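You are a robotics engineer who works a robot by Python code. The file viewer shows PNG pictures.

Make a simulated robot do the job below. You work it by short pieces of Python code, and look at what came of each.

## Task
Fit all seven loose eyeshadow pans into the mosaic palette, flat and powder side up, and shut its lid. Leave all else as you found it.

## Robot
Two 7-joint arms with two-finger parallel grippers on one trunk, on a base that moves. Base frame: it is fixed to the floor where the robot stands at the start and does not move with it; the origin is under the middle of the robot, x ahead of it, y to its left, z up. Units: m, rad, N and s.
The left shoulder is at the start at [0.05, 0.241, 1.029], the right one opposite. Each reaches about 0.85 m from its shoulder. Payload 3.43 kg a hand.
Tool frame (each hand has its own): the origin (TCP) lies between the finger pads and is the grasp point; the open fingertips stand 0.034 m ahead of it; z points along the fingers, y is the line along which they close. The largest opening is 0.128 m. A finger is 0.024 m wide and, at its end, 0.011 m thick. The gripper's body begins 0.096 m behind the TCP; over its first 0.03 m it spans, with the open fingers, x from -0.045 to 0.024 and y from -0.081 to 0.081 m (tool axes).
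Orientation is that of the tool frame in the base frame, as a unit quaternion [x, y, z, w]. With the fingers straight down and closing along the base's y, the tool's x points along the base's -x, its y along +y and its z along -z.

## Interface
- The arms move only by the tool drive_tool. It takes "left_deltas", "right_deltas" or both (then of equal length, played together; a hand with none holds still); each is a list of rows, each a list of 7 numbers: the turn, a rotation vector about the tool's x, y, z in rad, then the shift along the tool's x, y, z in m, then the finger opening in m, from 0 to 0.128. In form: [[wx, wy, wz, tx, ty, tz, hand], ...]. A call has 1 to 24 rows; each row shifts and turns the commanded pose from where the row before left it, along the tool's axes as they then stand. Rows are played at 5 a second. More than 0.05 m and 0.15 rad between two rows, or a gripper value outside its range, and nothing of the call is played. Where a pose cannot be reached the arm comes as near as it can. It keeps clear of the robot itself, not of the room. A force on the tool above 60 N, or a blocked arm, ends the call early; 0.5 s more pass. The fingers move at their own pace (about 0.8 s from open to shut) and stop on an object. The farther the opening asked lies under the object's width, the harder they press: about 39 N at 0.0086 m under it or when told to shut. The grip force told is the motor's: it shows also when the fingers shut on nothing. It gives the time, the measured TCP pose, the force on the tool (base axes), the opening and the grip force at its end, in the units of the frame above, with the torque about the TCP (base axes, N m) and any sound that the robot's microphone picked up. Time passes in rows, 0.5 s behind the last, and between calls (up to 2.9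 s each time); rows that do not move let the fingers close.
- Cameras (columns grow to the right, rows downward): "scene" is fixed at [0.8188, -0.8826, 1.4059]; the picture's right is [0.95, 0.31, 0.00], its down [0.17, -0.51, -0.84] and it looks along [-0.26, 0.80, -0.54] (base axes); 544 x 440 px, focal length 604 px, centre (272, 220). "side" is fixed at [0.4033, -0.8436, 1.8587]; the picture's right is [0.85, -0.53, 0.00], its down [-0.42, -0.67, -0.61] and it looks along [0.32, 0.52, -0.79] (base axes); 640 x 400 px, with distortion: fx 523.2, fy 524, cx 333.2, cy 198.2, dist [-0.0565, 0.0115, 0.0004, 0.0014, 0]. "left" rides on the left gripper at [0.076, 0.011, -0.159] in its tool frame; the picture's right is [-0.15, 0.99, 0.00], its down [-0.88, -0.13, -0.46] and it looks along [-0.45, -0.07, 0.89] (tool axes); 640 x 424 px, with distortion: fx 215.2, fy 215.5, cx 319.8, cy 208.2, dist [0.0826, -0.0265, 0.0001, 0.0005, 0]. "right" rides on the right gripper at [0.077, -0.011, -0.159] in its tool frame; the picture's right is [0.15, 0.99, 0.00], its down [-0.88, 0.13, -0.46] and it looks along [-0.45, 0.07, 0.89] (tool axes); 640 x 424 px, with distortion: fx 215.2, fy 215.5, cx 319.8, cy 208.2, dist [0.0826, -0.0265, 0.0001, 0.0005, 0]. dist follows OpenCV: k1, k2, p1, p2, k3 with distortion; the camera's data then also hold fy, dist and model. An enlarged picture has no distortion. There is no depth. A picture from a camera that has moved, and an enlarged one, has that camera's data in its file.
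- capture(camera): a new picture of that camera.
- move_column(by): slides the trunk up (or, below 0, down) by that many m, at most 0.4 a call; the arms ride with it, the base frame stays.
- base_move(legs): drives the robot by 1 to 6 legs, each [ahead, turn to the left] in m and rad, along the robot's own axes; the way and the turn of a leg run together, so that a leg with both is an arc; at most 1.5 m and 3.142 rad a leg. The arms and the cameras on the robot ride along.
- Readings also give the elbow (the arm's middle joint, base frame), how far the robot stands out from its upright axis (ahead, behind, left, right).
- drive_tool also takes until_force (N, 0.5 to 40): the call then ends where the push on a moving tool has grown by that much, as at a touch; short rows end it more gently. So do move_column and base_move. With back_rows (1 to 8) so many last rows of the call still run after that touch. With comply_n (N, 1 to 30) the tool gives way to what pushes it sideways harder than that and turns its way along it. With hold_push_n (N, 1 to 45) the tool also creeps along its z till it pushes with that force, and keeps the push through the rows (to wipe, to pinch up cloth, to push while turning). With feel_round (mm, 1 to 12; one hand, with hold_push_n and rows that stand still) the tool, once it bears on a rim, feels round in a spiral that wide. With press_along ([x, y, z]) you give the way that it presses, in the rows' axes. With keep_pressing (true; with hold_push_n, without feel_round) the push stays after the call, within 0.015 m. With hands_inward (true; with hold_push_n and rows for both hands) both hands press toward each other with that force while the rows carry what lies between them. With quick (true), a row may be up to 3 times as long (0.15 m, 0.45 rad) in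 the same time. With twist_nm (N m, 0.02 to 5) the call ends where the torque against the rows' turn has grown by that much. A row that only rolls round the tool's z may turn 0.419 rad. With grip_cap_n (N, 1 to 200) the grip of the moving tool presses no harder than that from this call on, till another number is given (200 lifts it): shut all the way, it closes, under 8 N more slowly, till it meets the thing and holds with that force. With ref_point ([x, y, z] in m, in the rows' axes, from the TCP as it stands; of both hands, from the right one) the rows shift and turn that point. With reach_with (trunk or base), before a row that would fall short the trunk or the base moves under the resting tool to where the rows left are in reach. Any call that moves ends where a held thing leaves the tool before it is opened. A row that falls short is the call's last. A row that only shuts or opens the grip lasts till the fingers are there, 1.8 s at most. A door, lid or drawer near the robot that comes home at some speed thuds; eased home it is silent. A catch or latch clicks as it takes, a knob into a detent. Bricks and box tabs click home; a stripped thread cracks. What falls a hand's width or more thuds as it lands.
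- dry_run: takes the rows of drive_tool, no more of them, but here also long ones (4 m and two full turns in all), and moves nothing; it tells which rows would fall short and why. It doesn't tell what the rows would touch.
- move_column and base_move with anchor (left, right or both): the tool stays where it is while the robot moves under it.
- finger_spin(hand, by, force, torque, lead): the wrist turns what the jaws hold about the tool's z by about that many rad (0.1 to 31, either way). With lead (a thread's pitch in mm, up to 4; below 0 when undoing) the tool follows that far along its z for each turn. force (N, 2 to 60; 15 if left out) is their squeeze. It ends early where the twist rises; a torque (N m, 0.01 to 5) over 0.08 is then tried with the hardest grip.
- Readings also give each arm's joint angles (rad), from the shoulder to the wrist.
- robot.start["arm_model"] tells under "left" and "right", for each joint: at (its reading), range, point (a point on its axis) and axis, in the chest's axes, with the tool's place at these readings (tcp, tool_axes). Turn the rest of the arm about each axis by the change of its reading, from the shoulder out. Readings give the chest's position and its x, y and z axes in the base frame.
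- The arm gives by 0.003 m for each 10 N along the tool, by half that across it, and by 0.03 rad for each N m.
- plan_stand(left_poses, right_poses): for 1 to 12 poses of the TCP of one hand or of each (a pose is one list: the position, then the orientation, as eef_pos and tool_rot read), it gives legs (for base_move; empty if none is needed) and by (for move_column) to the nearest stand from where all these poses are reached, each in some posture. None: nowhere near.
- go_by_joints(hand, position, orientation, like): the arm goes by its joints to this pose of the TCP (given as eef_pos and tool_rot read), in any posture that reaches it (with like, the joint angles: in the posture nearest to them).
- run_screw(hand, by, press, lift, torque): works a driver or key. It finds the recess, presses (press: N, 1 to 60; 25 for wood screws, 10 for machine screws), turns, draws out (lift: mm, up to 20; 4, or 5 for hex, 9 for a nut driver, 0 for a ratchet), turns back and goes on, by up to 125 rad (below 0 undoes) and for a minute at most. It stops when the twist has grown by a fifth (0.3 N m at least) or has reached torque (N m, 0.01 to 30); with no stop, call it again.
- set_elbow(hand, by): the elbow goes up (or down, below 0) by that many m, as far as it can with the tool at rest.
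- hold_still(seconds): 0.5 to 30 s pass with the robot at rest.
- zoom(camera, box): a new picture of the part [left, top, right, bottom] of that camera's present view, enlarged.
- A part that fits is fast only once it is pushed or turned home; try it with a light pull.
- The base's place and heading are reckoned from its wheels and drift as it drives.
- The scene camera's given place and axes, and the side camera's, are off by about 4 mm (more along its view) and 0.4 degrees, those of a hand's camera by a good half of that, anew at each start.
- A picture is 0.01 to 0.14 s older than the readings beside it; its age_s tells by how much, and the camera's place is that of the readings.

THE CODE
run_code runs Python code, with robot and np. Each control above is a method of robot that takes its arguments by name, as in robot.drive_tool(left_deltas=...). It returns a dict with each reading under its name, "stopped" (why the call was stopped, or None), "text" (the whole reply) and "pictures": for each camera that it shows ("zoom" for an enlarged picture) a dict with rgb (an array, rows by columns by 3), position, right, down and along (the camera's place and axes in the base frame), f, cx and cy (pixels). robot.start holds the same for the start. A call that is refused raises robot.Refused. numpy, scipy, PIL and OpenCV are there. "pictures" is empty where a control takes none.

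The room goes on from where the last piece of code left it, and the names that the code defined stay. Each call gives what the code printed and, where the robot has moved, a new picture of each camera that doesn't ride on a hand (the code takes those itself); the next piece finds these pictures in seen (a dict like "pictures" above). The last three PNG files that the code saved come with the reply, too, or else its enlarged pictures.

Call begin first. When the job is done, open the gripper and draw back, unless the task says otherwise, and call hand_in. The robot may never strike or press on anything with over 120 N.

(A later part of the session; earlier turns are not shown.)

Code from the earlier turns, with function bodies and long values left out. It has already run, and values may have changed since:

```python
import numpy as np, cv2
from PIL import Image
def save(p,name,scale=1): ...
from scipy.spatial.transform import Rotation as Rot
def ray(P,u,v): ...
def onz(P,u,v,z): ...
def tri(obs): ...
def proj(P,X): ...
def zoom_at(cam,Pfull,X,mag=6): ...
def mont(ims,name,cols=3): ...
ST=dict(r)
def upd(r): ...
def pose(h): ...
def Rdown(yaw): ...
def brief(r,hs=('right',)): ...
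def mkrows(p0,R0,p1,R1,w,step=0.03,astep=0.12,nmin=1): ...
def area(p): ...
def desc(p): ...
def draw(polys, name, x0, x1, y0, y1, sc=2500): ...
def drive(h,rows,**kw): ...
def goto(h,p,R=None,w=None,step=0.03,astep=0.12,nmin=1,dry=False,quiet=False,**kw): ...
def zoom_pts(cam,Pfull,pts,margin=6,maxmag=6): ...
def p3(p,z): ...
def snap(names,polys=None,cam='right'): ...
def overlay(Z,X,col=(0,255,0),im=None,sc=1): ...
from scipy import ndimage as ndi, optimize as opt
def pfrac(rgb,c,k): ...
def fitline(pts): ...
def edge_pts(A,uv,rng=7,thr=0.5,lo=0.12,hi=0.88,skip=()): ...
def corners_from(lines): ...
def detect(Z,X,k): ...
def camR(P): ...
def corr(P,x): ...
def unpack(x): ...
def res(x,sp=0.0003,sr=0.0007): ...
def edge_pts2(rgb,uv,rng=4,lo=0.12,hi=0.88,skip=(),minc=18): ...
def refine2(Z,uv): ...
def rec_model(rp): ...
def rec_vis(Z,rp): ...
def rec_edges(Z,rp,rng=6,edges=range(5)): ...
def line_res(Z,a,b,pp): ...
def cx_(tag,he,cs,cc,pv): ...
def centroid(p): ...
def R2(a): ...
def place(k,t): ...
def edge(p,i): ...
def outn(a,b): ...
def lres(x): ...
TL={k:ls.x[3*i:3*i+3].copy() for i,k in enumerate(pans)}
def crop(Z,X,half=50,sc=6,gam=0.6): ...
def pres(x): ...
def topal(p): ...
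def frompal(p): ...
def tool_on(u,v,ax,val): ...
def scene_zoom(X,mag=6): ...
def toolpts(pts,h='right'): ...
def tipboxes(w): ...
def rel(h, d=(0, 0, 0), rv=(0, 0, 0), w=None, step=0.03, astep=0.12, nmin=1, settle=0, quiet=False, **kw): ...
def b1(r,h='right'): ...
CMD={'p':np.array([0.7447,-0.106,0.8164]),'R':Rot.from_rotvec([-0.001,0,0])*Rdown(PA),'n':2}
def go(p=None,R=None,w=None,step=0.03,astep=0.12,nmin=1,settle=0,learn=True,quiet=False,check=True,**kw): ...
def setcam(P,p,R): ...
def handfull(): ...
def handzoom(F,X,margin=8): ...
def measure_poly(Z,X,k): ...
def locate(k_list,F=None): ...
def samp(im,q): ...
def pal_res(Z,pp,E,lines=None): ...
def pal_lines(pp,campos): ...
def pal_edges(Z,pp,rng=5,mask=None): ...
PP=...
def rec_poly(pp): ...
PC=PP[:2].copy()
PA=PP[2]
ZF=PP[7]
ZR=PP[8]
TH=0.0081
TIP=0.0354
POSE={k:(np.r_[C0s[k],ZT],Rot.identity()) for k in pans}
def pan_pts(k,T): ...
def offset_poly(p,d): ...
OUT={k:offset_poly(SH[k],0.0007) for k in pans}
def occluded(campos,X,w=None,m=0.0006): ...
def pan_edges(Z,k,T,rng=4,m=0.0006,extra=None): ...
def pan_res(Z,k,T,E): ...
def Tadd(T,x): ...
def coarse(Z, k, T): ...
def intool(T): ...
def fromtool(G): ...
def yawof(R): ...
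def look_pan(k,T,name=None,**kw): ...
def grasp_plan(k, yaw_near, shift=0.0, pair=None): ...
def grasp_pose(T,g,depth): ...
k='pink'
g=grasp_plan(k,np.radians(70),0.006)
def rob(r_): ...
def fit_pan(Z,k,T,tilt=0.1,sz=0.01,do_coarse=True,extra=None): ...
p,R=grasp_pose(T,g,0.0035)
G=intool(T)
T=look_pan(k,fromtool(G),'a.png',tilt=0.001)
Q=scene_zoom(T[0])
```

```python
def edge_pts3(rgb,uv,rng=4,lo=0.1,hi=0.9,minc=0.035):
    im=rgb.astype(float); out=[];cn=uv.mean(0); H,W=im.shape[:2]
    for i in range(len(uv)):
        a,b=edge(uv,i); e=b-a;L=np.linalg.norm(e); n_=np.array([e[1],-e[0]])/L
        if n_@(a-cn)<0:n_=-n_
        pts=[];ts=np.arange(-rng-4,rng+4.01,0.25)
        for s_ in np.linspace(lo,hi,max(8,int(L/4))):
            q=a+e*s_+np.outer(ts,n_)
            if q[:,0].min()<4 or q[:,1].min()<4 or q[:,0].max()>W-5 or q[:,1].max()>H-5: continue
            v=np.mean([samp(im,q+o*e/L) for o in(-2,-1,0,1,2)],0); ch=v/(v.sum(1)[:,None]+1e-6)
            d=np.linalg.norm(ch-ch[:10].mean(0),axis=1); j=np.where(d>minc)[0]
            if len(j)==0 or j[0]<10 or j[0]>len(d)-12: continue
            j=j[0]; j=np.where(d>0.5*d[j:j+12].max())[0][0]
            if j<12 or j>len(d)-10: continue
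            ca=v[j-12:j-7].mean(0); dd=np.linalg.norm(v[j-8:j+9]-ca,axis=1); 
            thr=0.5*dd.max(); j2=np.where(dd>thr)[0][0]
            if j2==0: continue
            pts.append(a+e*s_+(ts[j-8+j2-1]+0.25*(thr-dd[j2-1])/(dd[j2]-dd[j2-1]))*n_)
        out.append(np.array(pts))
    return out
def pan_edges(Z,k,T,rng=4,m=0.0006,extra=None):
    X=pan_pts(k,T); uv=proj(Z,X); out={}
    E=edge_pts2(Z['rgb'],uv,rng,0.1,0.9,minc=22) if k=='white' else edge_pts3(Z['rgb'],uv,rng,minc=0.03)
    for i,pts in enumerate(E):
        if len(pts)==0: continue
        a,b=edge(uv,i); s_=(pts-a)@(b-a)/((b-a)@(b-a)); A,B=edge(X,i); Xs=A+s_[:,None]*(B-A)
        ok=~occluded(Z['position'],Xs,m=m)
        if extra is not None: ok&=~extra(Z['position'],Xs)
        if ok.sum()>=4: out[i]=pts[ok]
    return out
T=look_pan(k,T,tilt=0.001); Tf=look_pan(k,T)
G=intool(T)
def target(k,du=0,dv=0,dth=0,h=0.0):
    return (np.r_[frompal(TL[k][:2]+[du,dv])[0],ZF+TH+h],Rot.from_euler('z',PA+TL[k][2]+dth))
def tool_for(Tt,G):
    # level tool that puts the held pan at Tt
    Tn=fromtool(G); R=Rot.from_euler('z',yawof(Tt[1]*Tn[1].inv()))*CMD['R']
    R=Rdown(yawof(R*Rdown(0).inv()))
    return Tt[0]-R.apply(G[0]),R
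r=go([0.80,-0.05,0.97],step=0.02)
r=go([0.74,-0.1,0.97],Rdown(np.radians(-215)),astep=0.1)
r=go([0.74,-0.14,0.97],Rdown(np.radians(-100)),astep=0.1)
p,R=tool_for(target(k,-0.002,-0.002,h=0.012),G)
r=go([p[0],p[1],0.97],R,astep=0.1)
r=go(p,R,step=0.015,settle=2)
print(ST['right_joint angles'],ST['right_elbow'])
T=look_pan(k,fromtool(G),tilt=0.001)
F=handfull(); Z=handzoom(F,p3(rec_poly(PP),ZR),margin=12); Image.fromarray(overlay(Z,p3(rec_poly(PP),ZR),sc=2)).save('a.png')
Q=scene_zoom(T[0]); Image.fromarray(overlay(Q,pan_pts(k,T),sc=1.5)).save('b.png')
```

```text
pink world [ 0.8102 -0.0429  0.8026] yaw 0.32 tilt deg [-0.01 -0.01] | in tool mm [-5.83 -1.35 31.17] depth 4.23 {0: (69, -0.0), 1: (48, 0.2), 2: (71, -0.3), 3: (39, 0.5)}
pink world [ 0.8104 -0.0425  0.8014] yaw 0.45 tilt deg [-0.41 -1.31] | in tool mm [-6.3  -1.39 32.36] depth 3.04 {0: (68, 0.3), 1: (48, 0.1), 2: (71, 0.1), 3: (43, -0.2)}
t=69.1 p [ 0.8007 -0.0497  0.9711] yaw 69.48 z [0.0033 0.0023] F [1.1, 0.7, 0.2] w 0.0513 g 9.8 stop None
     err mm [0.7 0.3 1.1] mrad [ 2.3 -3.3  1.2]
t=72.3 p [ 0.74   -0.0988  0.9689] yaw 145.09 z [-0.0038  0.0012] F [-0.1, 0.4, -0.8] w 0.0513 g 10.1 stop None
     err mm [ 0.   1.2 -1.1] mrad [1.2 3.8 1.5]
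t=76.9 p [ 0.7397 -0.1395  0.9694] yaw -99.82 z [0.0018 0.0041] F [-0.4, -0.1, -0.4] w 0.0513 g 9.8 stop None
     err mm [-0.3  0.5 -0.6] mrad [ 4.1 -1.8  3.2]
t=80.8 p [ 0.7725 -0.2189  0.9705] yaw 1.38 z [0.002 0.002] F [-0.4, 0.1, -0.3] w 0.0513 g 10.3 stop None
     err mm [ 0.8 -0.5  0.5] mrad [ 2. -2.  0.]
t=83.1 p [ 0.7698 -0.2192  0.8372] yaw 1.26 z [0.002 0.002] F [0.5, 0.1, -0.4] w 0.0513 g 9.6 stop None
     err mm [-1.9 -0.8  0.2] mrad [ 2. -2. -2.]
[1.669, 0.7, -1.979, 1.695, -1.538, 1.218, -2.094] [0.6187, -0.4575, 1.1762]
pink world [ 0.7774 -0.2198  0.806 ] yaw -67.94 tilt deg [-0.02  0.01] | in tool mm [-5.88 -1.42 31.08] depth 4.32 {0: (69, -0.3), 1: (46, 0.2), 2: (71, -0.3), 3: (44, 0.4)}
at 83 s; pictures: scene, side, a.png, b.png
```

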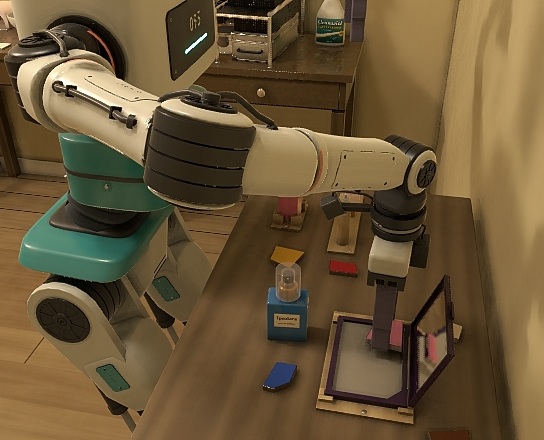

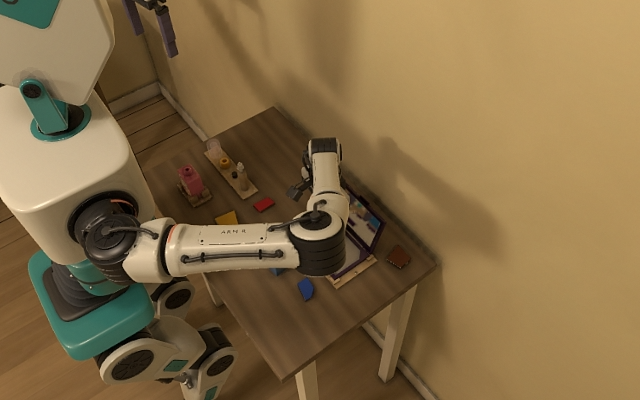

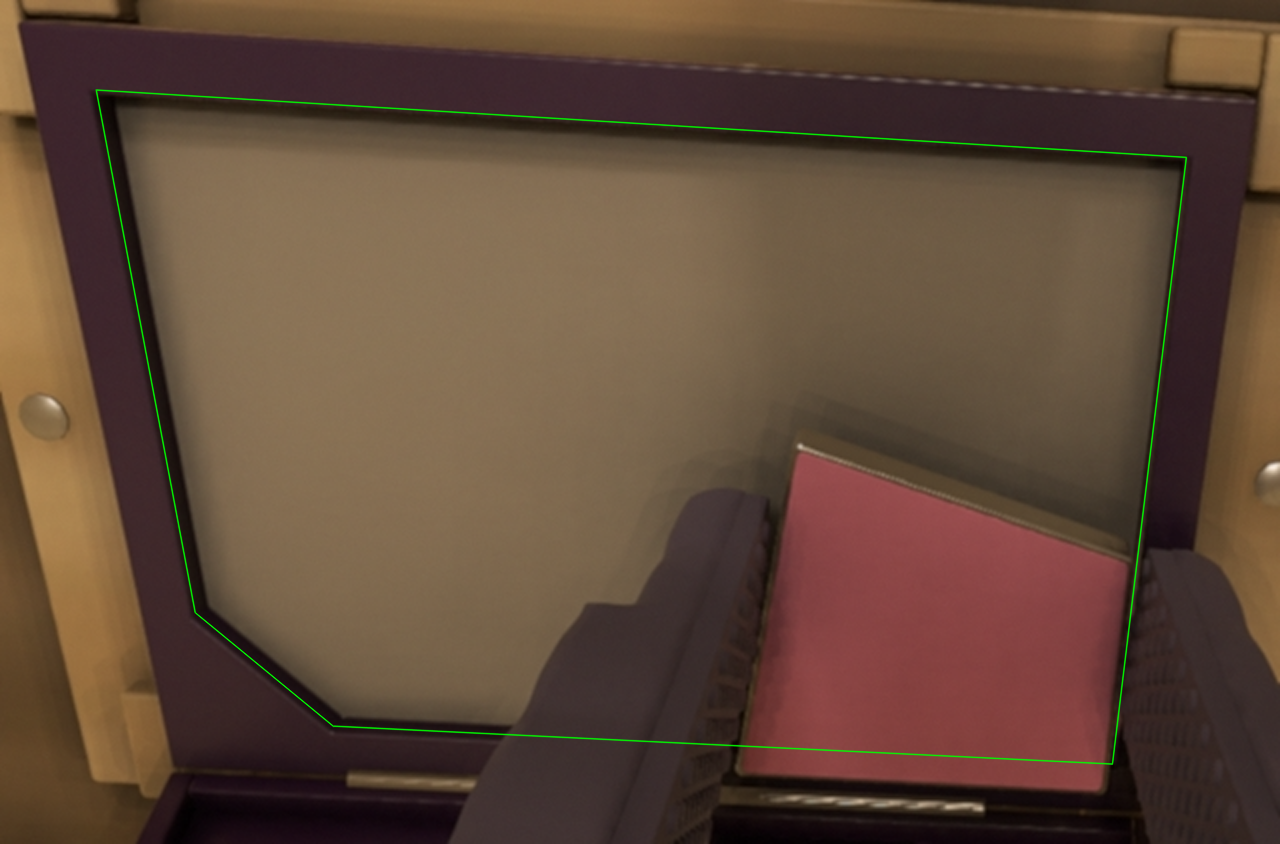

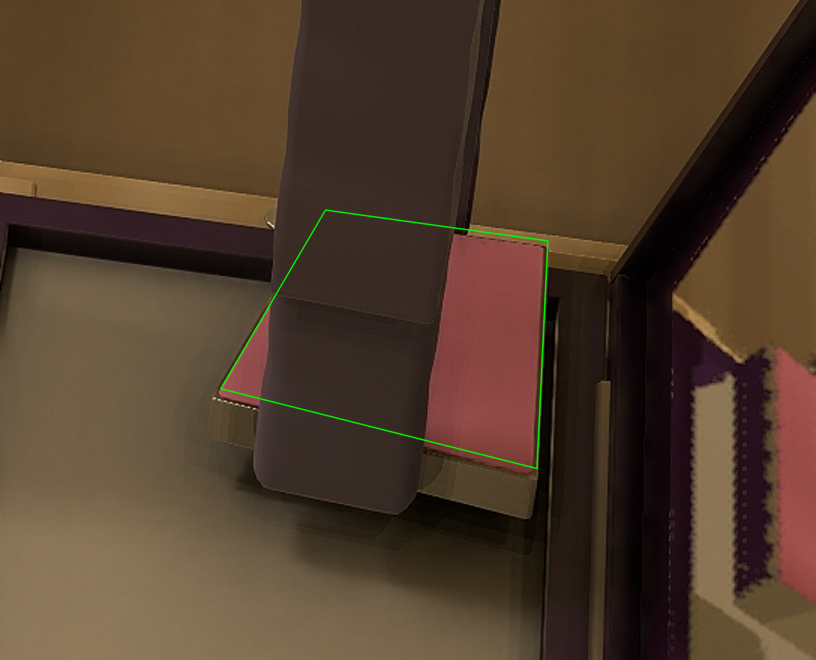

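```python
PLACED={}
def prism_hit(campos,X,k,T,m=0.0008):
    X=np.atleast_2d(X); Ri=T[1].inv(); a=Ri.apply(X-T[0]); c_=Ri.apply(campos-T[0]); d=c_-a; d/=np.linalg.norm(d,axis=1)[:,None]
    Q=a[:,None]+np.arange(0,0.05,0.0006)[None,:,None]*d[:,None]; ins=(Q[...,2]<0.0002)&(Q[...,2]>-TH)
    for i in range(len(OUT[k])):
        A,B=edge(OUT[k],i); ins&=(Q[...,:2]-A)@outn(A,B)<m
    return ins.any(1)
def lid_hit(campos,X):
    X=np.atleast_2d(X); d=campos-X; d/=np.linalg.norm(d,axis=1)[:,None]; Q=X[:,None]+np.arange(0.004,0.2,0.002)[None,:,None]*d[:,None]
    uv=(Q[...,:2]-PC)@R2(PA); u=uv[...,0]-0.053; z=Q[...,2]-ZR; al=u*0.36+z*0.933; nn=u*0.933-z*0.36
    return ((al>0)&(al<0.108)&(nn>-0.002)&(nn<0.009)&(np.abs(uv[...,1])<0.079)).any(1)
def pal_edges_m(Z,hid,rng):
    E=pal_edges(Z,PP,rng); Ls=pal_lines(PP,Z['position']); out={}
    for key,pts in E.items():
        A,B,_=Ls[key]; s_=np.linspace(0,1,200)[:,None]; Xs=A*(1-s_)+B*s_; uv=proj(Z,Xs)
        Xs=Xs[np.argmin(np.linalg.norm(pts[:,None]-uv[None],axis=2),1)]
        ok=~hid(Z['position'],Xs)
        if ok.sum()>=5: out[key]=pts[ok]
    return out
def outer_poly():
    W,L,rim=PP[3],PP[4],PP[6]+0.002; return frompal(np.array([[-W/2-rim,-L/2-rim],[W/2+rim,-L/2-rim],[W/2+rim,L/2+rim],[-W/2-rim,L/2+rim]]))
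def gaps(k,T,others=None):
    # smallest gaps (mm) of the pan's metal outline to the walls and to the placed pans
    others=PLACED if others is None else others
    P=topal(T[0]+T[1].apply(p3(OUT[k],0))); W,L,cut=PP[3:6]; o={}
    for nm,v in (('N',P[:,0].min()+W/2),('F',W/2-P[:,0].max()),('R',P[:,1].min()+L/2),('L',L/2-P[:,1].max()),('C',(((W+L)/2-cut)-(P[:,0]-P[:,1]).max())/2**.5)):
        if v<0.006: o[nm]=round(float(v*1000),2)
    for k2,T2 in others.items():
        if k2==k: continue
        Q=topal(T2[0]+T2[1].apply(p3(OUT[k2],0)))
        v=max(max(((B_-edge(A_,i)[0])@outn(*edge(A_,i))).min() for i in range(len(A_))) for A_,B_ in ((P,Q),(Q,P)))
        if v<0.006: o[k2]=round(float(v*1000),2)
    return o
def describe(k,T):
    d=(topal(T[0])[0]-TL[k][:2])*1000; dth=np.degrees((yawof(T[1])-PA-TL[k][2]+np.pi)%(2*np.pi)-np.pi)
    print('%s off nominal u %.2f v %.2f th %.2f | height %.2f tilt'%(k,d[0],d[1],dth,(T[0][2]-ZF-TH)*1000),np.degrees(T[1].apply([0,0,1])[:2]).round(2),'gaps',gaps(k,T))
def joint(k,G,show=True,verbose=True,use_scene=True,stilt=0.01):
    F=handfull(); T=fromtool(G); Zp=handzoom(F,p3(outer_poly(),ZR),margin=4); Zh=handzoom(F,pan_pts(k,T),margin=14); Zs=scene_zoom(T[0])
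    Zn={k2:handzoom(F,pan_pts(k2,T2),margin=8) for k2,T2 in PLACED.items()}
    p0,R0=CMD['p'].copy(),CMD['R']; x=np.zeros(12)
    def st(x):
        p=p0+x[:3]; R=Rot.from_rotvec(x[3:6])*R0; G2=(G[0]+x[6:9],Rot.from_rotvec(x[9:12])*G[1]); return p,R,G2,(p+R.apply(G2[0]),R*G2[1])
    try:
      for it,rng in enumerate((11,6,3)):
        p,R,G2,T=st(x); CMD['p'],CMD['R']=p,R
        def hid(c_,X,skip=None):
            h=occluded(c_,X,m=0.002)|prism_hit(c_,X,k,T,0.0015)|lid_hit(c_,X)
            for k2,T2 in PLACED.items():
                if skip is None: h|=prism_hit(c_,X,k2,T2,0.002)
            return h
        Ep=pal_edges_m(setcam(Zp,p,R),hid,rng) if Zp is not None else {}; 
        Eh=pan_edges(setcam(Zh,p,R),k,T,min(rng,5))
        Es=pan_edges(Zs,k,T,rng,m=0.002,extra=lid_hit) if use_scene else {}
        En={k2:pan_edges(setcam(Z,p,R),k2,PLACED[k2],rng,m=0.002,extra=lambda c_,X:hid(c_,X,1)) for k2,Z in Zn.items() if Z is not None} if it>0 else {}
        Ls=pal_lines(PP,setcam(Zh,p,R)['position']); sc=(3,1.2,0.7)[it]
        def f(x):
            p,R,G2,T=st(x); o=[pan_res(setcam(Zh,p,R),k,T,Eh),pan_res(Zs,k,T,Es)]
            if Zp is not None: o.append(pal_res(setcam(Zp,p,R),PP,Ep,Ls))
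            o+=[0.5*pan_res(setcam(Zn[k2],p,R),k2,PLACED[k2],E) for k2,E in En.items()]
            return np.r_[rob(np.concatenate(o)/sc),x[:3]/0.003,x[3:6]/0.005,x[6:8]/0.002,x[8]/0.001,x[9:11]/stilt,x[11]/0.02]
        x=opt.least_squares(f,x,x_scale=([.001]*3+[.01]*3)*2).x
    finally:
        CMD['p'],CMD['R']=p0,R0
    p,R,G2,T=st(x); X=pan_pts(k,T); md=lambda Z,a,b,pts:(len(pts),round(float(np.median(line_res(Z,a,b,pts))),1))
    if verbose:
        print(' tool off mm',(x[:3]*1000).round(2),'mrad',(x[3:6]*1000).round(1),'| grip change mm',(x[6:9]*1000).round(2),'deg',np.degrees(x[9:]).round(2),'depth %.2f'%((TIP-G2[0][2])*1000))
        print(' hand',{i:md(setcam(Zh,p,R),*edge(X,i),q) for i,q in Eh.items()},'scene',{i:md(Zs,*edge(X,i),q) for i,q in Es.items()})
        print(' pal',{i:md(setcam(Zp,p,R),*Ls[i][:2],q) for i,q in Ep.items()},{k2:[md(setcam(Zn[k2],p,R),*edge(pan_pts(k2,PLACED[k2]),i),q)[1] for i,q in E.items()] for k2,E in En.items()})
    describe(k,T)
    if show:
        if Zp is not None: save(Zp,'a.png',1.8)
        im=overlay(Zs,X,sc=1.5); Image.fromarray(im).save('b.png')
    return T,G2,(p,R)
T,G,tp=joint(k,G)
```

```text
tool off mm [-0.34  0.31 -1.52] mrad [-6.9  0.4  0.8] | grip change mm [ 0.03 -0.11 -0.12] deg [-0.26 -0.03  0.31] depth 4.35
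 hand {0: (69, 0.0), 1: (42, 0.4), 2: (71, -0.6), 3: (45, 0.3)} scene {0: (10, -0.2), 1: (13, -0.4), 2: (37, 0.5), 3: (9, 0.0)}
 pal {'f0': (41, 0.2), 'f1': (13, 0.0), 'f2': (7, 0.1), 'f3': (28, 0.9), 't4': (86, -1.1), 'o0': (60, 0.2), 'o2': (39, 0.1)} {}
pink off nominal u -2.67 v -2.05 th -0.28 | height 10.63 tilt [-0.03  0.12] gaps {'F': 3.1, 'L': 2.69}
at 83 s; pictures: a.png, b.png
```

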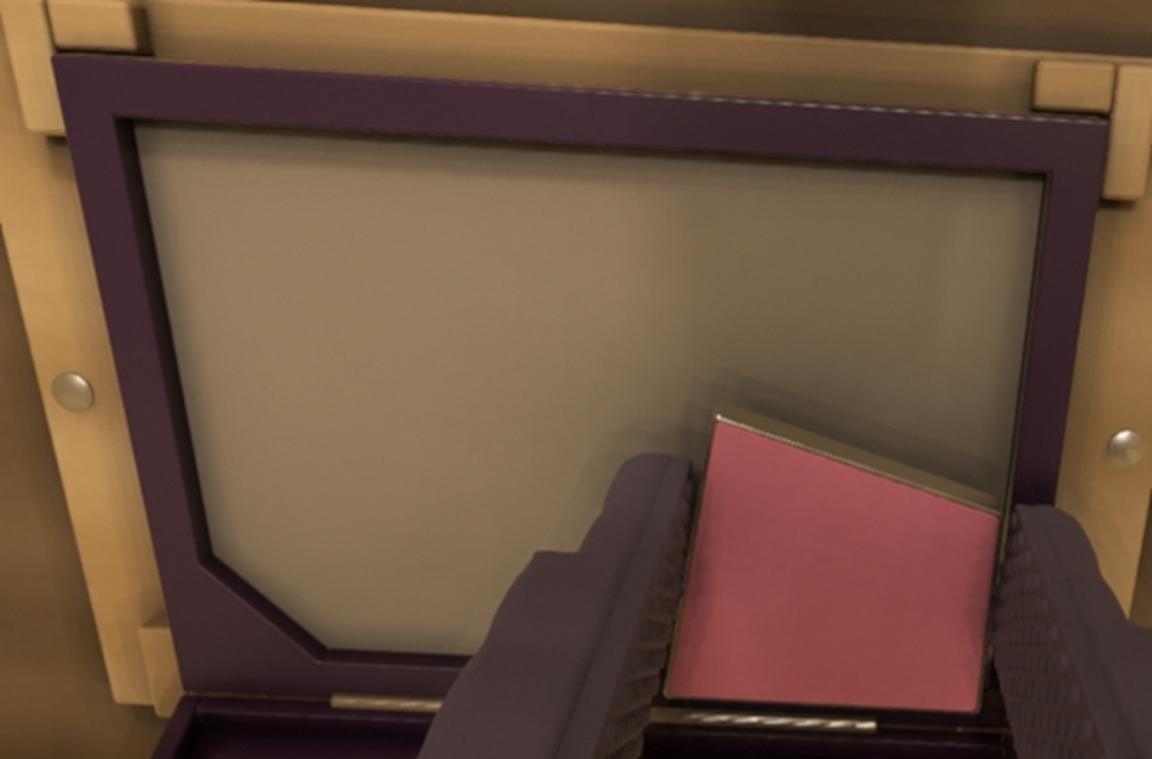

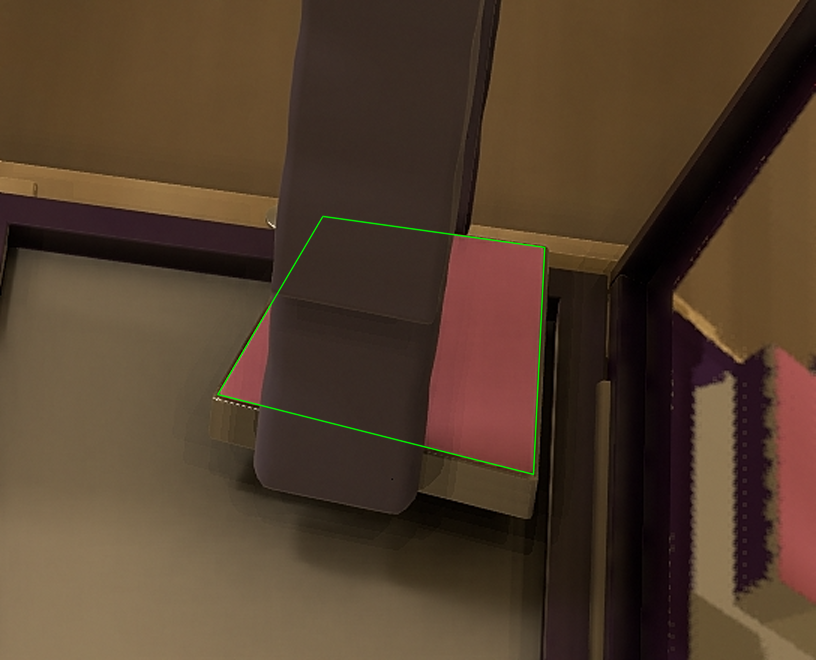

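```python
def servo(T,Tt,step=0.002,**kw):
    dR=Rot.from_euler('z',yawof(Tt[1]*T[1].inv())); c_=fromtool(G)[0]
    p=c_+dR.apply(CMD['p']-c_)+(Tt[0]-T[0])
    return go(p,dR*CMD['R'],step=step,settle=3,learn=False,check=False,**kw)
r=servo(T,target(k,-0.001,-0.0008,h=0.003))
T,G,tp=joint(k,G,show=False)
r=servo(T,target(k,0.0,0.0002,h=0.002),step=0.0005)
T,G,tp=joint(k,G)
```

```text
t=84.6 p [ 0.773  -0.2186  0.8282] yaw 1.83 z [0.004  0.0021] F [0.1, 0.5, 0.7] w 0.0513 g 9.9 stop None
     err mm [ 0.  -1.5 -1.2] mrad [ 1.8 -3.7  3.4]
 tool off mm [ 0.38 -0.08 -2.16] mrad [-4.8  1.7  4.4] | grip change mm [ 0.01  0.   -0.02] deg [-0.13 -0.02 -0.08] depth 4.37
 hand {0: (69, 0.1), 1: (43, 0.4), 2: (71, -0.4), 3: (44, 0.3)} scene {0: (11, -0.1), 1: (13, -0.2), 2: (38, 0.6), 3: (9, -0.0)}
 pal {'f0': (41, 0.1), 'f1': (13, 0.1), 'f2': (9, 0.2), 'f3': (29, 0.6), 't4': (87, -0.9), 'o0': (60, 0.1), 'o2': (39, -0.2)} {}
pink off nominal u -0.37 v -1.17 th 0.29 | height 2.37 tilt [ 0.02 -0.13] gaps {'F': 0.81, 'L': 1.83}
t=85.9 p [ 0.7737 -0.2161  0.8293] yaw 1.83 z [0.004  0.0021] F [-0.5, 0.1, -0.4] w 0.0513 g 10.1 stop None
     err mm [ 0.5 -0.4  0.2] mrad [ 1.7 -3.7  8.4]
 tool off mm [ 0.61  0.47 -1.38] mrad [-3.1  0.9  8.7] | grip change mm [ 0.04 -0.01 -0.11] deg [ 0.08 -0.01 -0.01] depth 4.48
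 hand {0: (69, 0.1), 1: (42, 0.4), 2: (71, -0.4), 3: (45, 0.4)} scene {0: (11, -0.0), 1: (13, -0.1), 2: (38, 0.6), 3: (8, -0.0)}
 pal {'f0': (41, 0.1), 'f1': (13, -0.0), 'f2': (10, 0.1), 'f3': (29, 0.6), 't4': (87, -1.0), 'o0': (60, 0.1), 'o2': (39, -0.2)} {}
pink off nominal u 0.29 v 0.78 th 0.26 | height 2.88 tilt [-0.03 -0.15] gaps {'F': 0.17, 'L': -0.11}
at 86 s; pictures: scene, side, a.png, b.png
```

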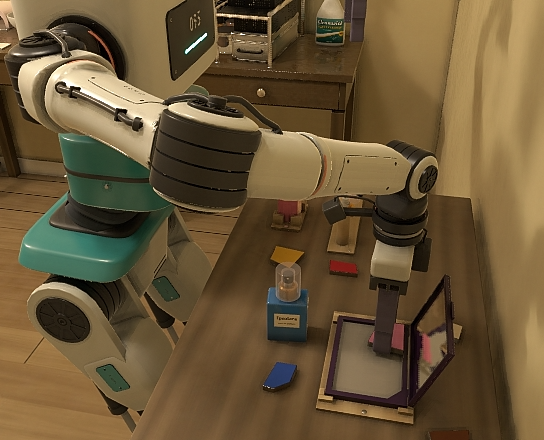

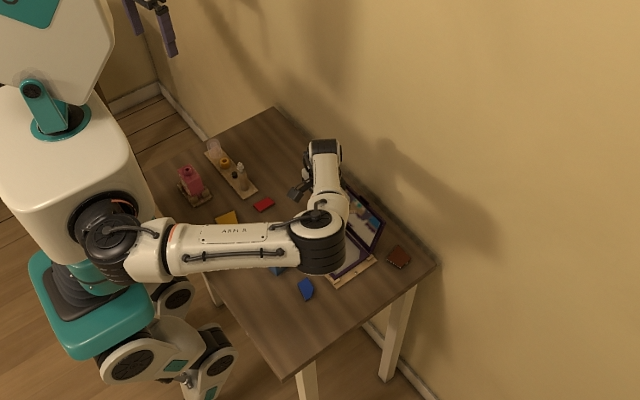

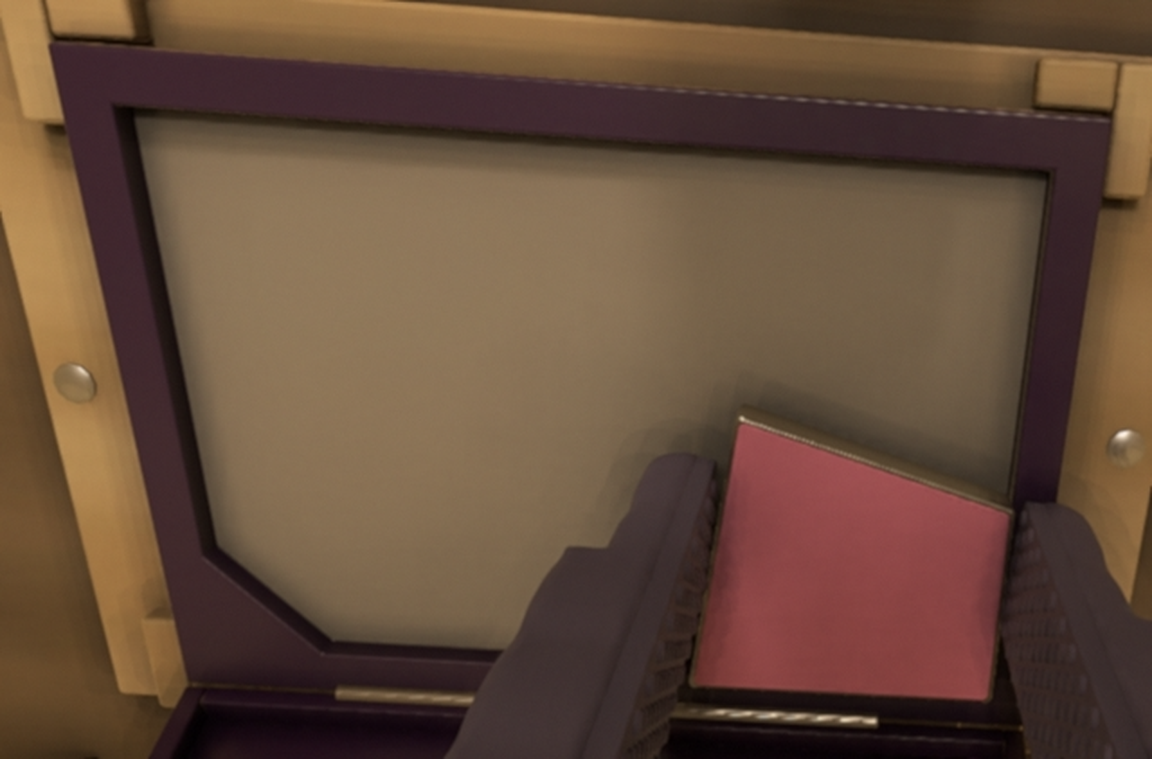

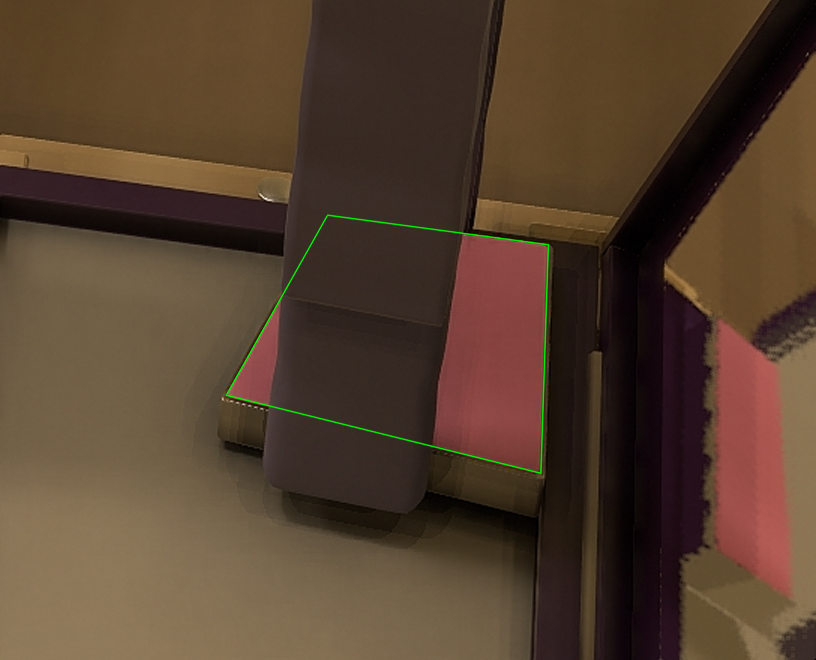

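```python
r=servo(T,target(k,0.0001,0.0004,dth=np.radians(0.2),h=0.0016),step=0.0005)
T,G,tp=joint(k,G,show=False)
def release(k,T,dw=0.006):
    r=go(w=ST['right_grip_width']+dw,nmin=2,settle=3,learn=False)
    return r
def static_fit(k,T,show=True,verbose=True):
    # a pan lying in the palette: scene and hand camera, with the tool's pose found from the palette
    global TH
    Tg=(np.r_[T[0][:2],ZF+TH],Rot.from_euler('z',yawof(T[1])))
    Zs=scene_zoom(Tg[0]); T2,E,info=fit_pan(Zs,k,Tg,tilt=0.0005,sz=0.00005,do_coarse=False,extra=lid_hit)
    if verbose: print('scene only',info,end=' '); describe(k,T2)
    return T2
r=release(k,T)
r=go(CMD['p']+[0,0,0.03],step=0.005,settle=1)
T2=static_fit(k,T)
T3,_,_=joint(k,intool(T2))
```

```text
t=87.2 p [ 0.7737 -0.2163  0.8291] yaw 1.38 z [0.002 0.   ] F [-0.3, -0.4, -0.6] w 0.0513 g 9.6 stop None
     err mm [ 0.7 -0.2  1.3] mrad [-0.3 -1.7  1.4]
 tool off mm [ 0.74  0.71 -0.3 ] mrad [-3.2  1.2  1.5] | grip change mm [-0.01  0.    0.03] deg [-0.02 -0.01  0.02] depth 4.45
 hand {0: (69, 0.1), 1: (41, 0.4), 2: (71, -0.3), 3: (45, 0.4)} scene {0: (10, -0.1), 1: (13, -0.2), 2: (38, 0.6), 3: (8, -0.0)}
 pal {'f0': (41, 0.1), 'f1': (13, -0.0), 'f2': (10, 0.0), 'f3': (29, 0.6), 't4': (86, -1.0), 'o0': (60, 0.1), 'o2': (39, -0.2)} {}
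pink off nominal u 0.24 v 0.58 th -0.23 | height 2.65 tilt [-0.03 -0.17] gaps {'F': 0.21, 'L': 0.07}
t=88.8 p [ 0.7737 -0.2163  0.8291] yaw 1.38 z [0.002 0.   ] F [0.6, -0.3, 0.0] w 0.0573 g 0.1 stop None
     err mm [ 0.7 -0.2  1.3] mrad [-0.3 -1.7  1.4]
t=90.5 p [ 0.7735 -0.216   0.8573] yaw 1.38 z [0.002 0.   ] F [-0.2, -0.4, 0.3] w 0.0573 g 0.1 stop None
     err mm [ 0.5  0.1 -0.5] mrad [-0.3 -1.7  1.4]
scene only {0: (13, -0.0), 1: (53, -0.3), 2: (37, -0.0), 3: (13, -0.4)} pink off nominal u 0.18 v 1.43 th -0.10 | height 0.00 tilt [-0.   -0.01] gaps {'F': 0.33, 'L': -0.74}
 tool off mm [-0.33  0.49 -1.14] mrad [-1.2 -0.5  2.7] | grip change mm [-0.39 -1.36 -2.02] deg [-0.24  0.07  0.16] depth -26.42
 hand {0: (65, 0.2), 1: (62, 0.3), 2: (68, -0.3), 3: (44, 0.3)} scene {0: (8, -0.2), 1: (53, -0.2), 2: (38, 0.4), 3: (12, -0.0)}
 pal {'f0': (41, 0.1), 'f1': (13, -0.0), 'f2': (7, 0.1), 't4': (84, -1.1), 'o0': (60, 0.0), 'o2': (46, 0.2)} {}
pink off nominal u 0.21 v 0.50 th -0.11 | height 0.88 tilt [ 0.05 -0.18] gaps {'F': 0.3, 'L': 0.18}
at 91 s; pictures: scene, side, a.png, b.png
```

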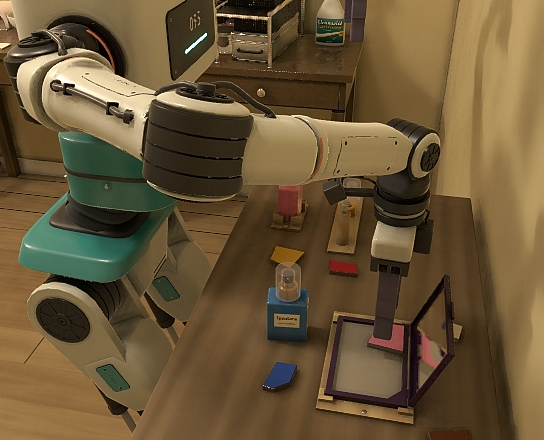

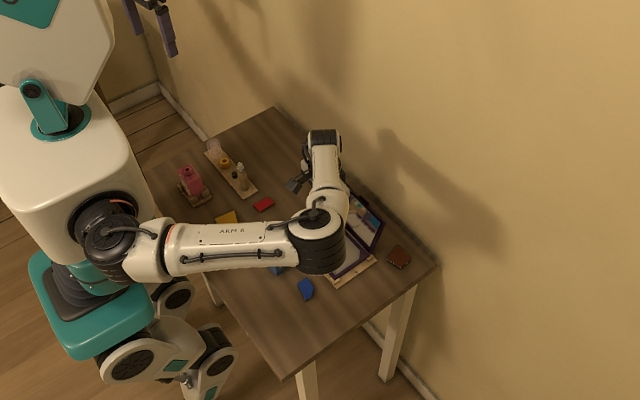

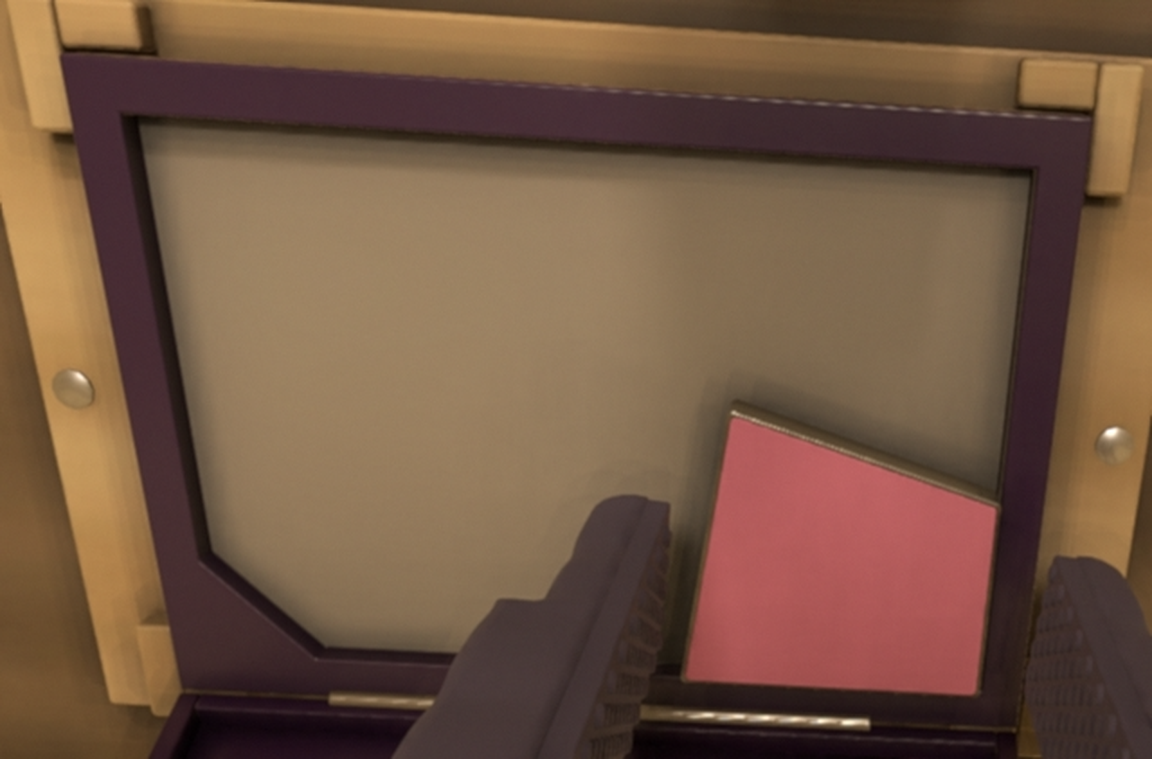

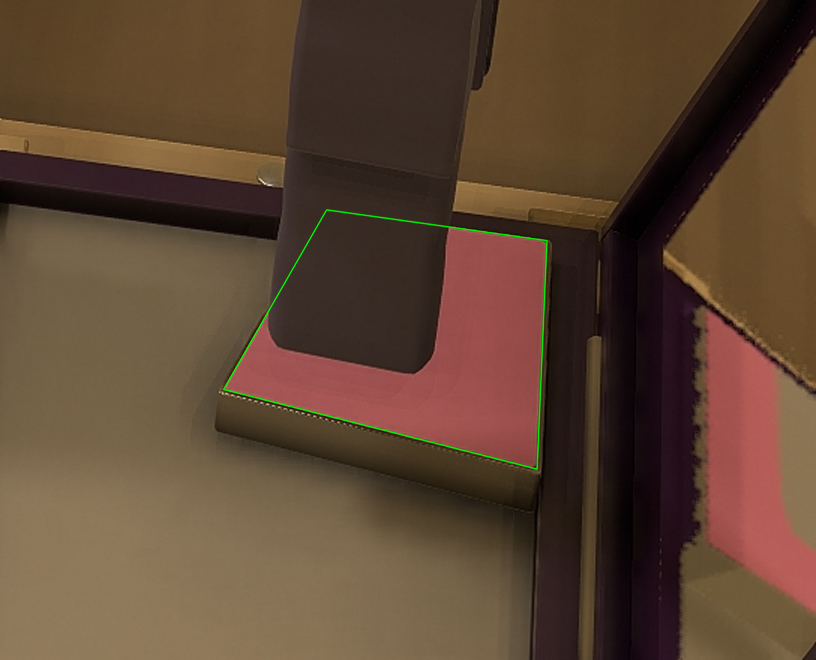

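```python
TH=0.009; TIP=0.036
PLACED['pink']=(np.r_[T3[0][:2],ZF+TH],Rot.from_euler('z',yawof(T3[1])))
def boxpts(lo,hi,s=0.004):
    ax=[np.linspace(l,h,max(2,int((h-l)/s)+1)) for l,h in zip(lo,hi)]; return np.stack(np.meshgrid(*ax),-1).reshape(-1,3)
def grip_pts(w):
    parts={'fingers':np.vstack([boxpts([-0.0125,s*w/2 if s>0 else -w/2-t,z0],[0.0125,w/2+t if s>0 else -w/2,z1]) for s in(-1,1) for t,z0,z1 in((0.0125,0.012,0.036),(0.018,-0.096,0.012))]),
    'body':np.vstack([boxpts([-0.025,-max(0.064,w/2+0.018),-0.16],[0.025,max(0.064,w/2+0.018),-0.095],0.006),boxpts([-0.05,-0.025,-0.17],[-0.025,0.025,-0.11],0.006),boxpts([-0.045,-0.045,-0.28],[0.045,0.045,-0.16],0.01)]),
    'camera':boxpts([0.06,-0.035,-0.2],[0.11,0.012,-0.15],0.008)}
    return parts
def dbox(Q,lo,hi): return np.linalg.norm(np.maximum(np.maximum(lo-Q,Q-hi),0),axis=1).min()
LIDANG=np.radians(111)
def clear(p,R,w,lid=True):
    o={}
    for nm,P in grip_pts(w).items():
        X=p+R.apply(P); uv=topal(X); u=uv[:,0]-0.053; z=X[:,2]-ZR-0.0005; s_,c_=np.sin(LIDANG),-np.cos(LIDANG)
        d={'wall':0.184-uv[:,0].max(),
           'perfume':dbox(X,np.array([0.605,-0.262,0]),np.array([0.664,-0.216,0.903])),'pump':dbox(X,np.array([0.645,-0.003,0]),np.array([0.68,0.03,0.887])),'bottle':dbox(X,np.array([0.51,0.04,0]),np.array([0.58,0.12,0.872]))}
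        if lid: d['lid']=dbox(np.c_[u*c_+z*s_,u*s_-z*c_,uv[:,1]],np.array([0,-0.001,-0.0785]),np.array([0.108,0.009,0.0785]))
        for a,b in d.items():
            if b<0.03: o[nm+'-'+a]=round(float(b*1000),1)
    return o
k='brown'
for sh in (-0.004,0,0.004):
    g=grasp_plan(k,np.radians(16),sh); p,R=grasp_pose(POSE[k],g,0.0036)
    print(sh,p,g[2],g[3],[clear(p+[0,0,dz],R,g[2]+0.007) for dz in(0,0.02,0.06)])
g=grasp_plan(k,np.radians(16),0.0); p,R=grasp_pose(POSE[k],g,0.0036)
r=go([CMD['p'][0],CMD['p'][1],0.97])
r=go([p[0],p[1],0.96],R,w=g[2]+0.008,settle=1)
print(ST['right_joint angles'],ST['right_elbow'])
F=handfull(); save(F,'a.png',1.5)
T=look_pan(k,POSE[k],'b.png',tilt=0.001,sz=0.0005)
```

```text
-0.004 [ 0.8848 -0.3723  0.8181] 0.04673390679122809 (np.float64(-0.015934691059941233), np.float64(-0.01598801976746197)) [{'fingers-lid': 0.7, 'body-wall': 19.7, 'body-lid': 21.1}, {'fingers-lid': 0.7, 'body-wall': 19.7}, {'fingers-lid': 0.7, 'body-wall': 19.7}]
0 [ 0.8809 -0.3734  0.8181] 0.046116457715869245 (np.float64(-0.011975379706722668), np.float64(-0.011902801894646917)) [{'fingers-lid': 1.0, 'body-wall': 23.6, 'body-lid': 21.0}, {'fingers-lid': 1.0, 'body-wall': 23.6}, {'fingers-lid': 1.0, 'body-wall': 23.6}]
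0.004 [ 0.8771 -0.3745  0.8181] 0.04548453756294764 (np.float64(-0.00782752971763654), np.float64(-0.007817584021831862)) [{'fingers-lid': 1.3, 'body-wall': 27.6, 'body-lid': 21.1}, {'fingers-lid': 1.3, 'body-wall': 27.6}, {'fingers-lid': 1.3, 'body-wall': 27.6}]
t=91.9 p [ 0.7735 -0.2179  0.9698] yaw 1.38 z [0.002 0.   ] F [0.2, -0.7, 0.2] w 0.0573 g 0.0 stop None
     err mm [ 0.4 -1.8 -0.2] mrad [-0.2 -1.4  1.2]
t=93.7 p [ 0.8812 -0.3733  0.9616] yaw 15.98 z [-0.0062  0.0011] F [0.0, 0.1, 0.4] w 0.0543 g 0.1 stop None
     err mm [0.3 0.1 1.6] mrad [1.1 6.2 0.5]
[1.799, 0.778, -1.857, 1.126, -1.368, 1.532, -3.002] [0.6033, -0.4751, 1.2056]
brown world [ 0.8809 -0.3729  0.7845] yaw -0.00 tilt deg [-0. -0.] | in tool mm [ -0.18   0.39 175.7 ] depth -139.70 {0: (35, -0.2), 1: (44, -0.1), 2: (47, -0.3), 3: (39, -0.0)}
at 94 s; pictures: scene, side, a.png, b.png
```

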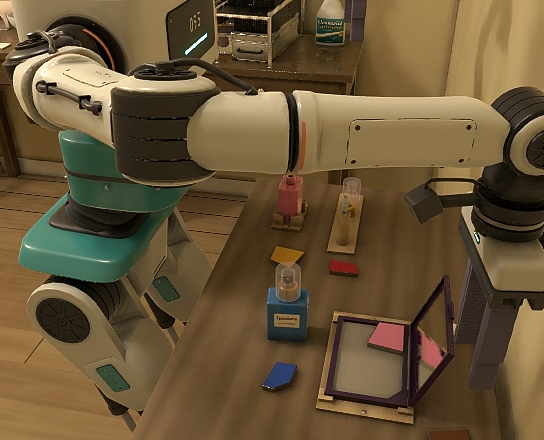

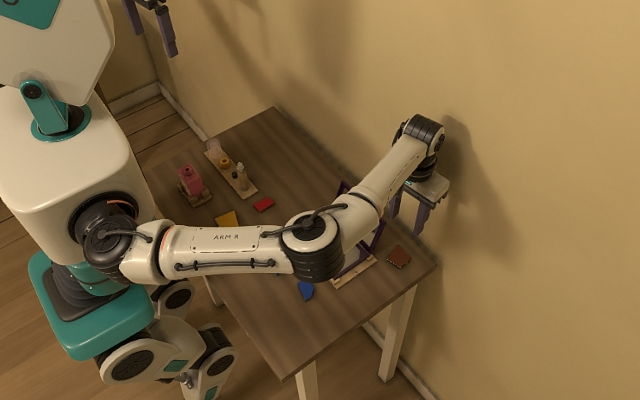

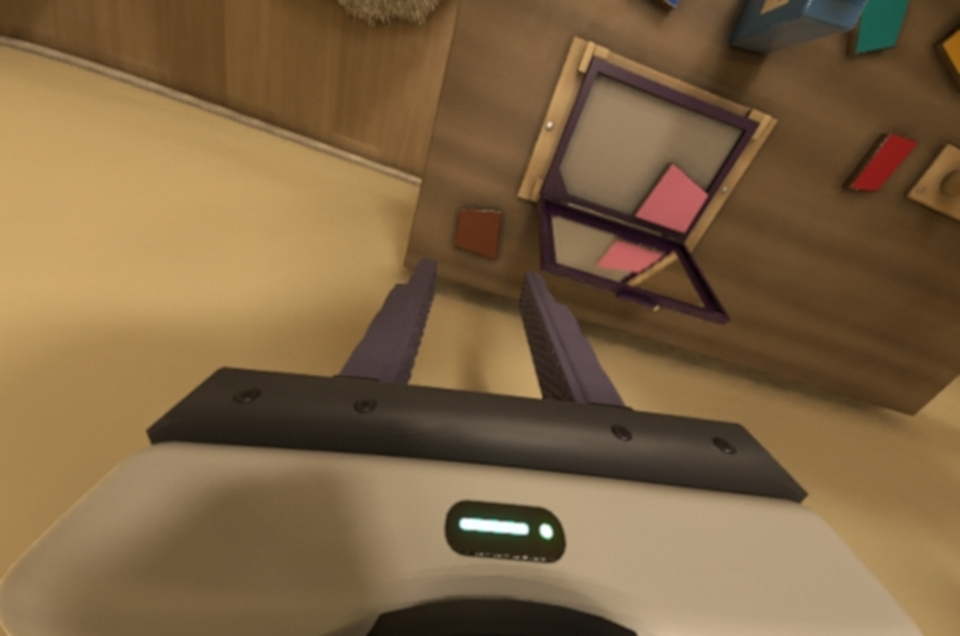

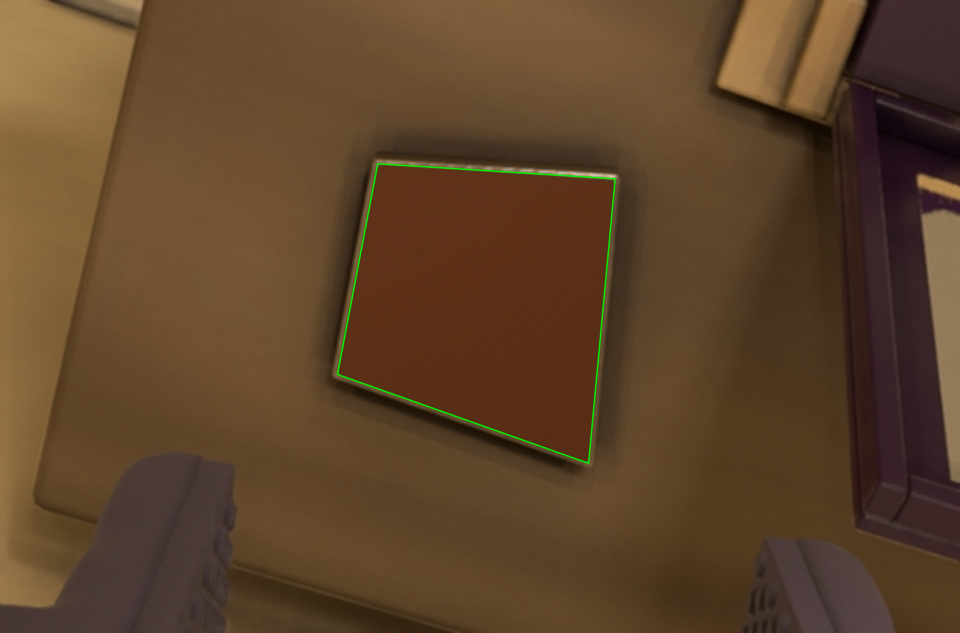

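```python
g=grasp_plan(k,np.radians(16),0.008); p,R=grasp_pose(POSE[k],g,0.0036)
off=R.apply([0,-0.006,0])
print(g,clear(p+off+[0,0,0.012],R,g[2]+0.006),clear(p+R.apply([0,-0.001,0]),R,g[2]+0.006))
r=go(np.r_[(p+off)[:2],0.95],R,w=g[2]+0.006)
r=go(p+off+[0,0,0.012],R,step=0.01,settle=2,until_force=4)
print(ST['right_joint angles'],ST['right_elbow'])
T=look_pan(k,POSE[k],'b.png',tilt=0.001,sz=0.0005)
F=handfull(); Z=handzoom(F,np.array([[0.86,-0.33,0.89],[0.88,-0.39,0.786],[0.83,-0.33,0.79]]),margin=25); save(Z,'a.png',1.5)
Zs=robot.zoom(camera='side',box=[350,170,457,280])['pictures']['zoom']; save(Zs,'c.png',1.5)
```

```text
(np.float64(0.2784371648987105), array([-0.0074, -0.0033]), np.float64(0.0448866857654976), (np.float64(-0.0038682183644179677), np.float64(-0.003987692266067745))) {'fingers-lid': 8.1} {'fingers-lid': 3.1, 'body-lid': 21.0}
t=94.5 p [ 0.876  -0.3816  0.9514] yaw 15.98 z [-0.0042  0.0014] F [0.5, -0.5, -0.4] w 0.0513 g 0.0 stop None
     err mm [ 1.1 -0.3  1.4] mrad [1.4 4.2 0.5]
t=99.9 p [ 0.8757 -0.3814  0.8296] yaw 15.98 z [-0.0062  0.0011] F [0.1, -0.1, -0.1] w 0.0513 g 0.1 stop None
     err mm [ 0.8 -0.1 -0.5] mrad [1.1 6.2 0.5]
[1.559, 0.782, -1.89, 1.112, -1.428, 1.279, -3.012] [0.6076, -0.4791, 1.1498]
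brown world [ 0.8801 -0.3717  0.7866] yaw 0.10 tilt deg [-0.   -0.01] | in tool mm [-7.6   7.82 43.43] depth -7.43 {0: (47, -0.2), 1: (62, -0.1), 2: (9, -0.2), 3: (57, -0.0)}
at 100 s; pictures: scene, side, b.png, a.png, c.png
```

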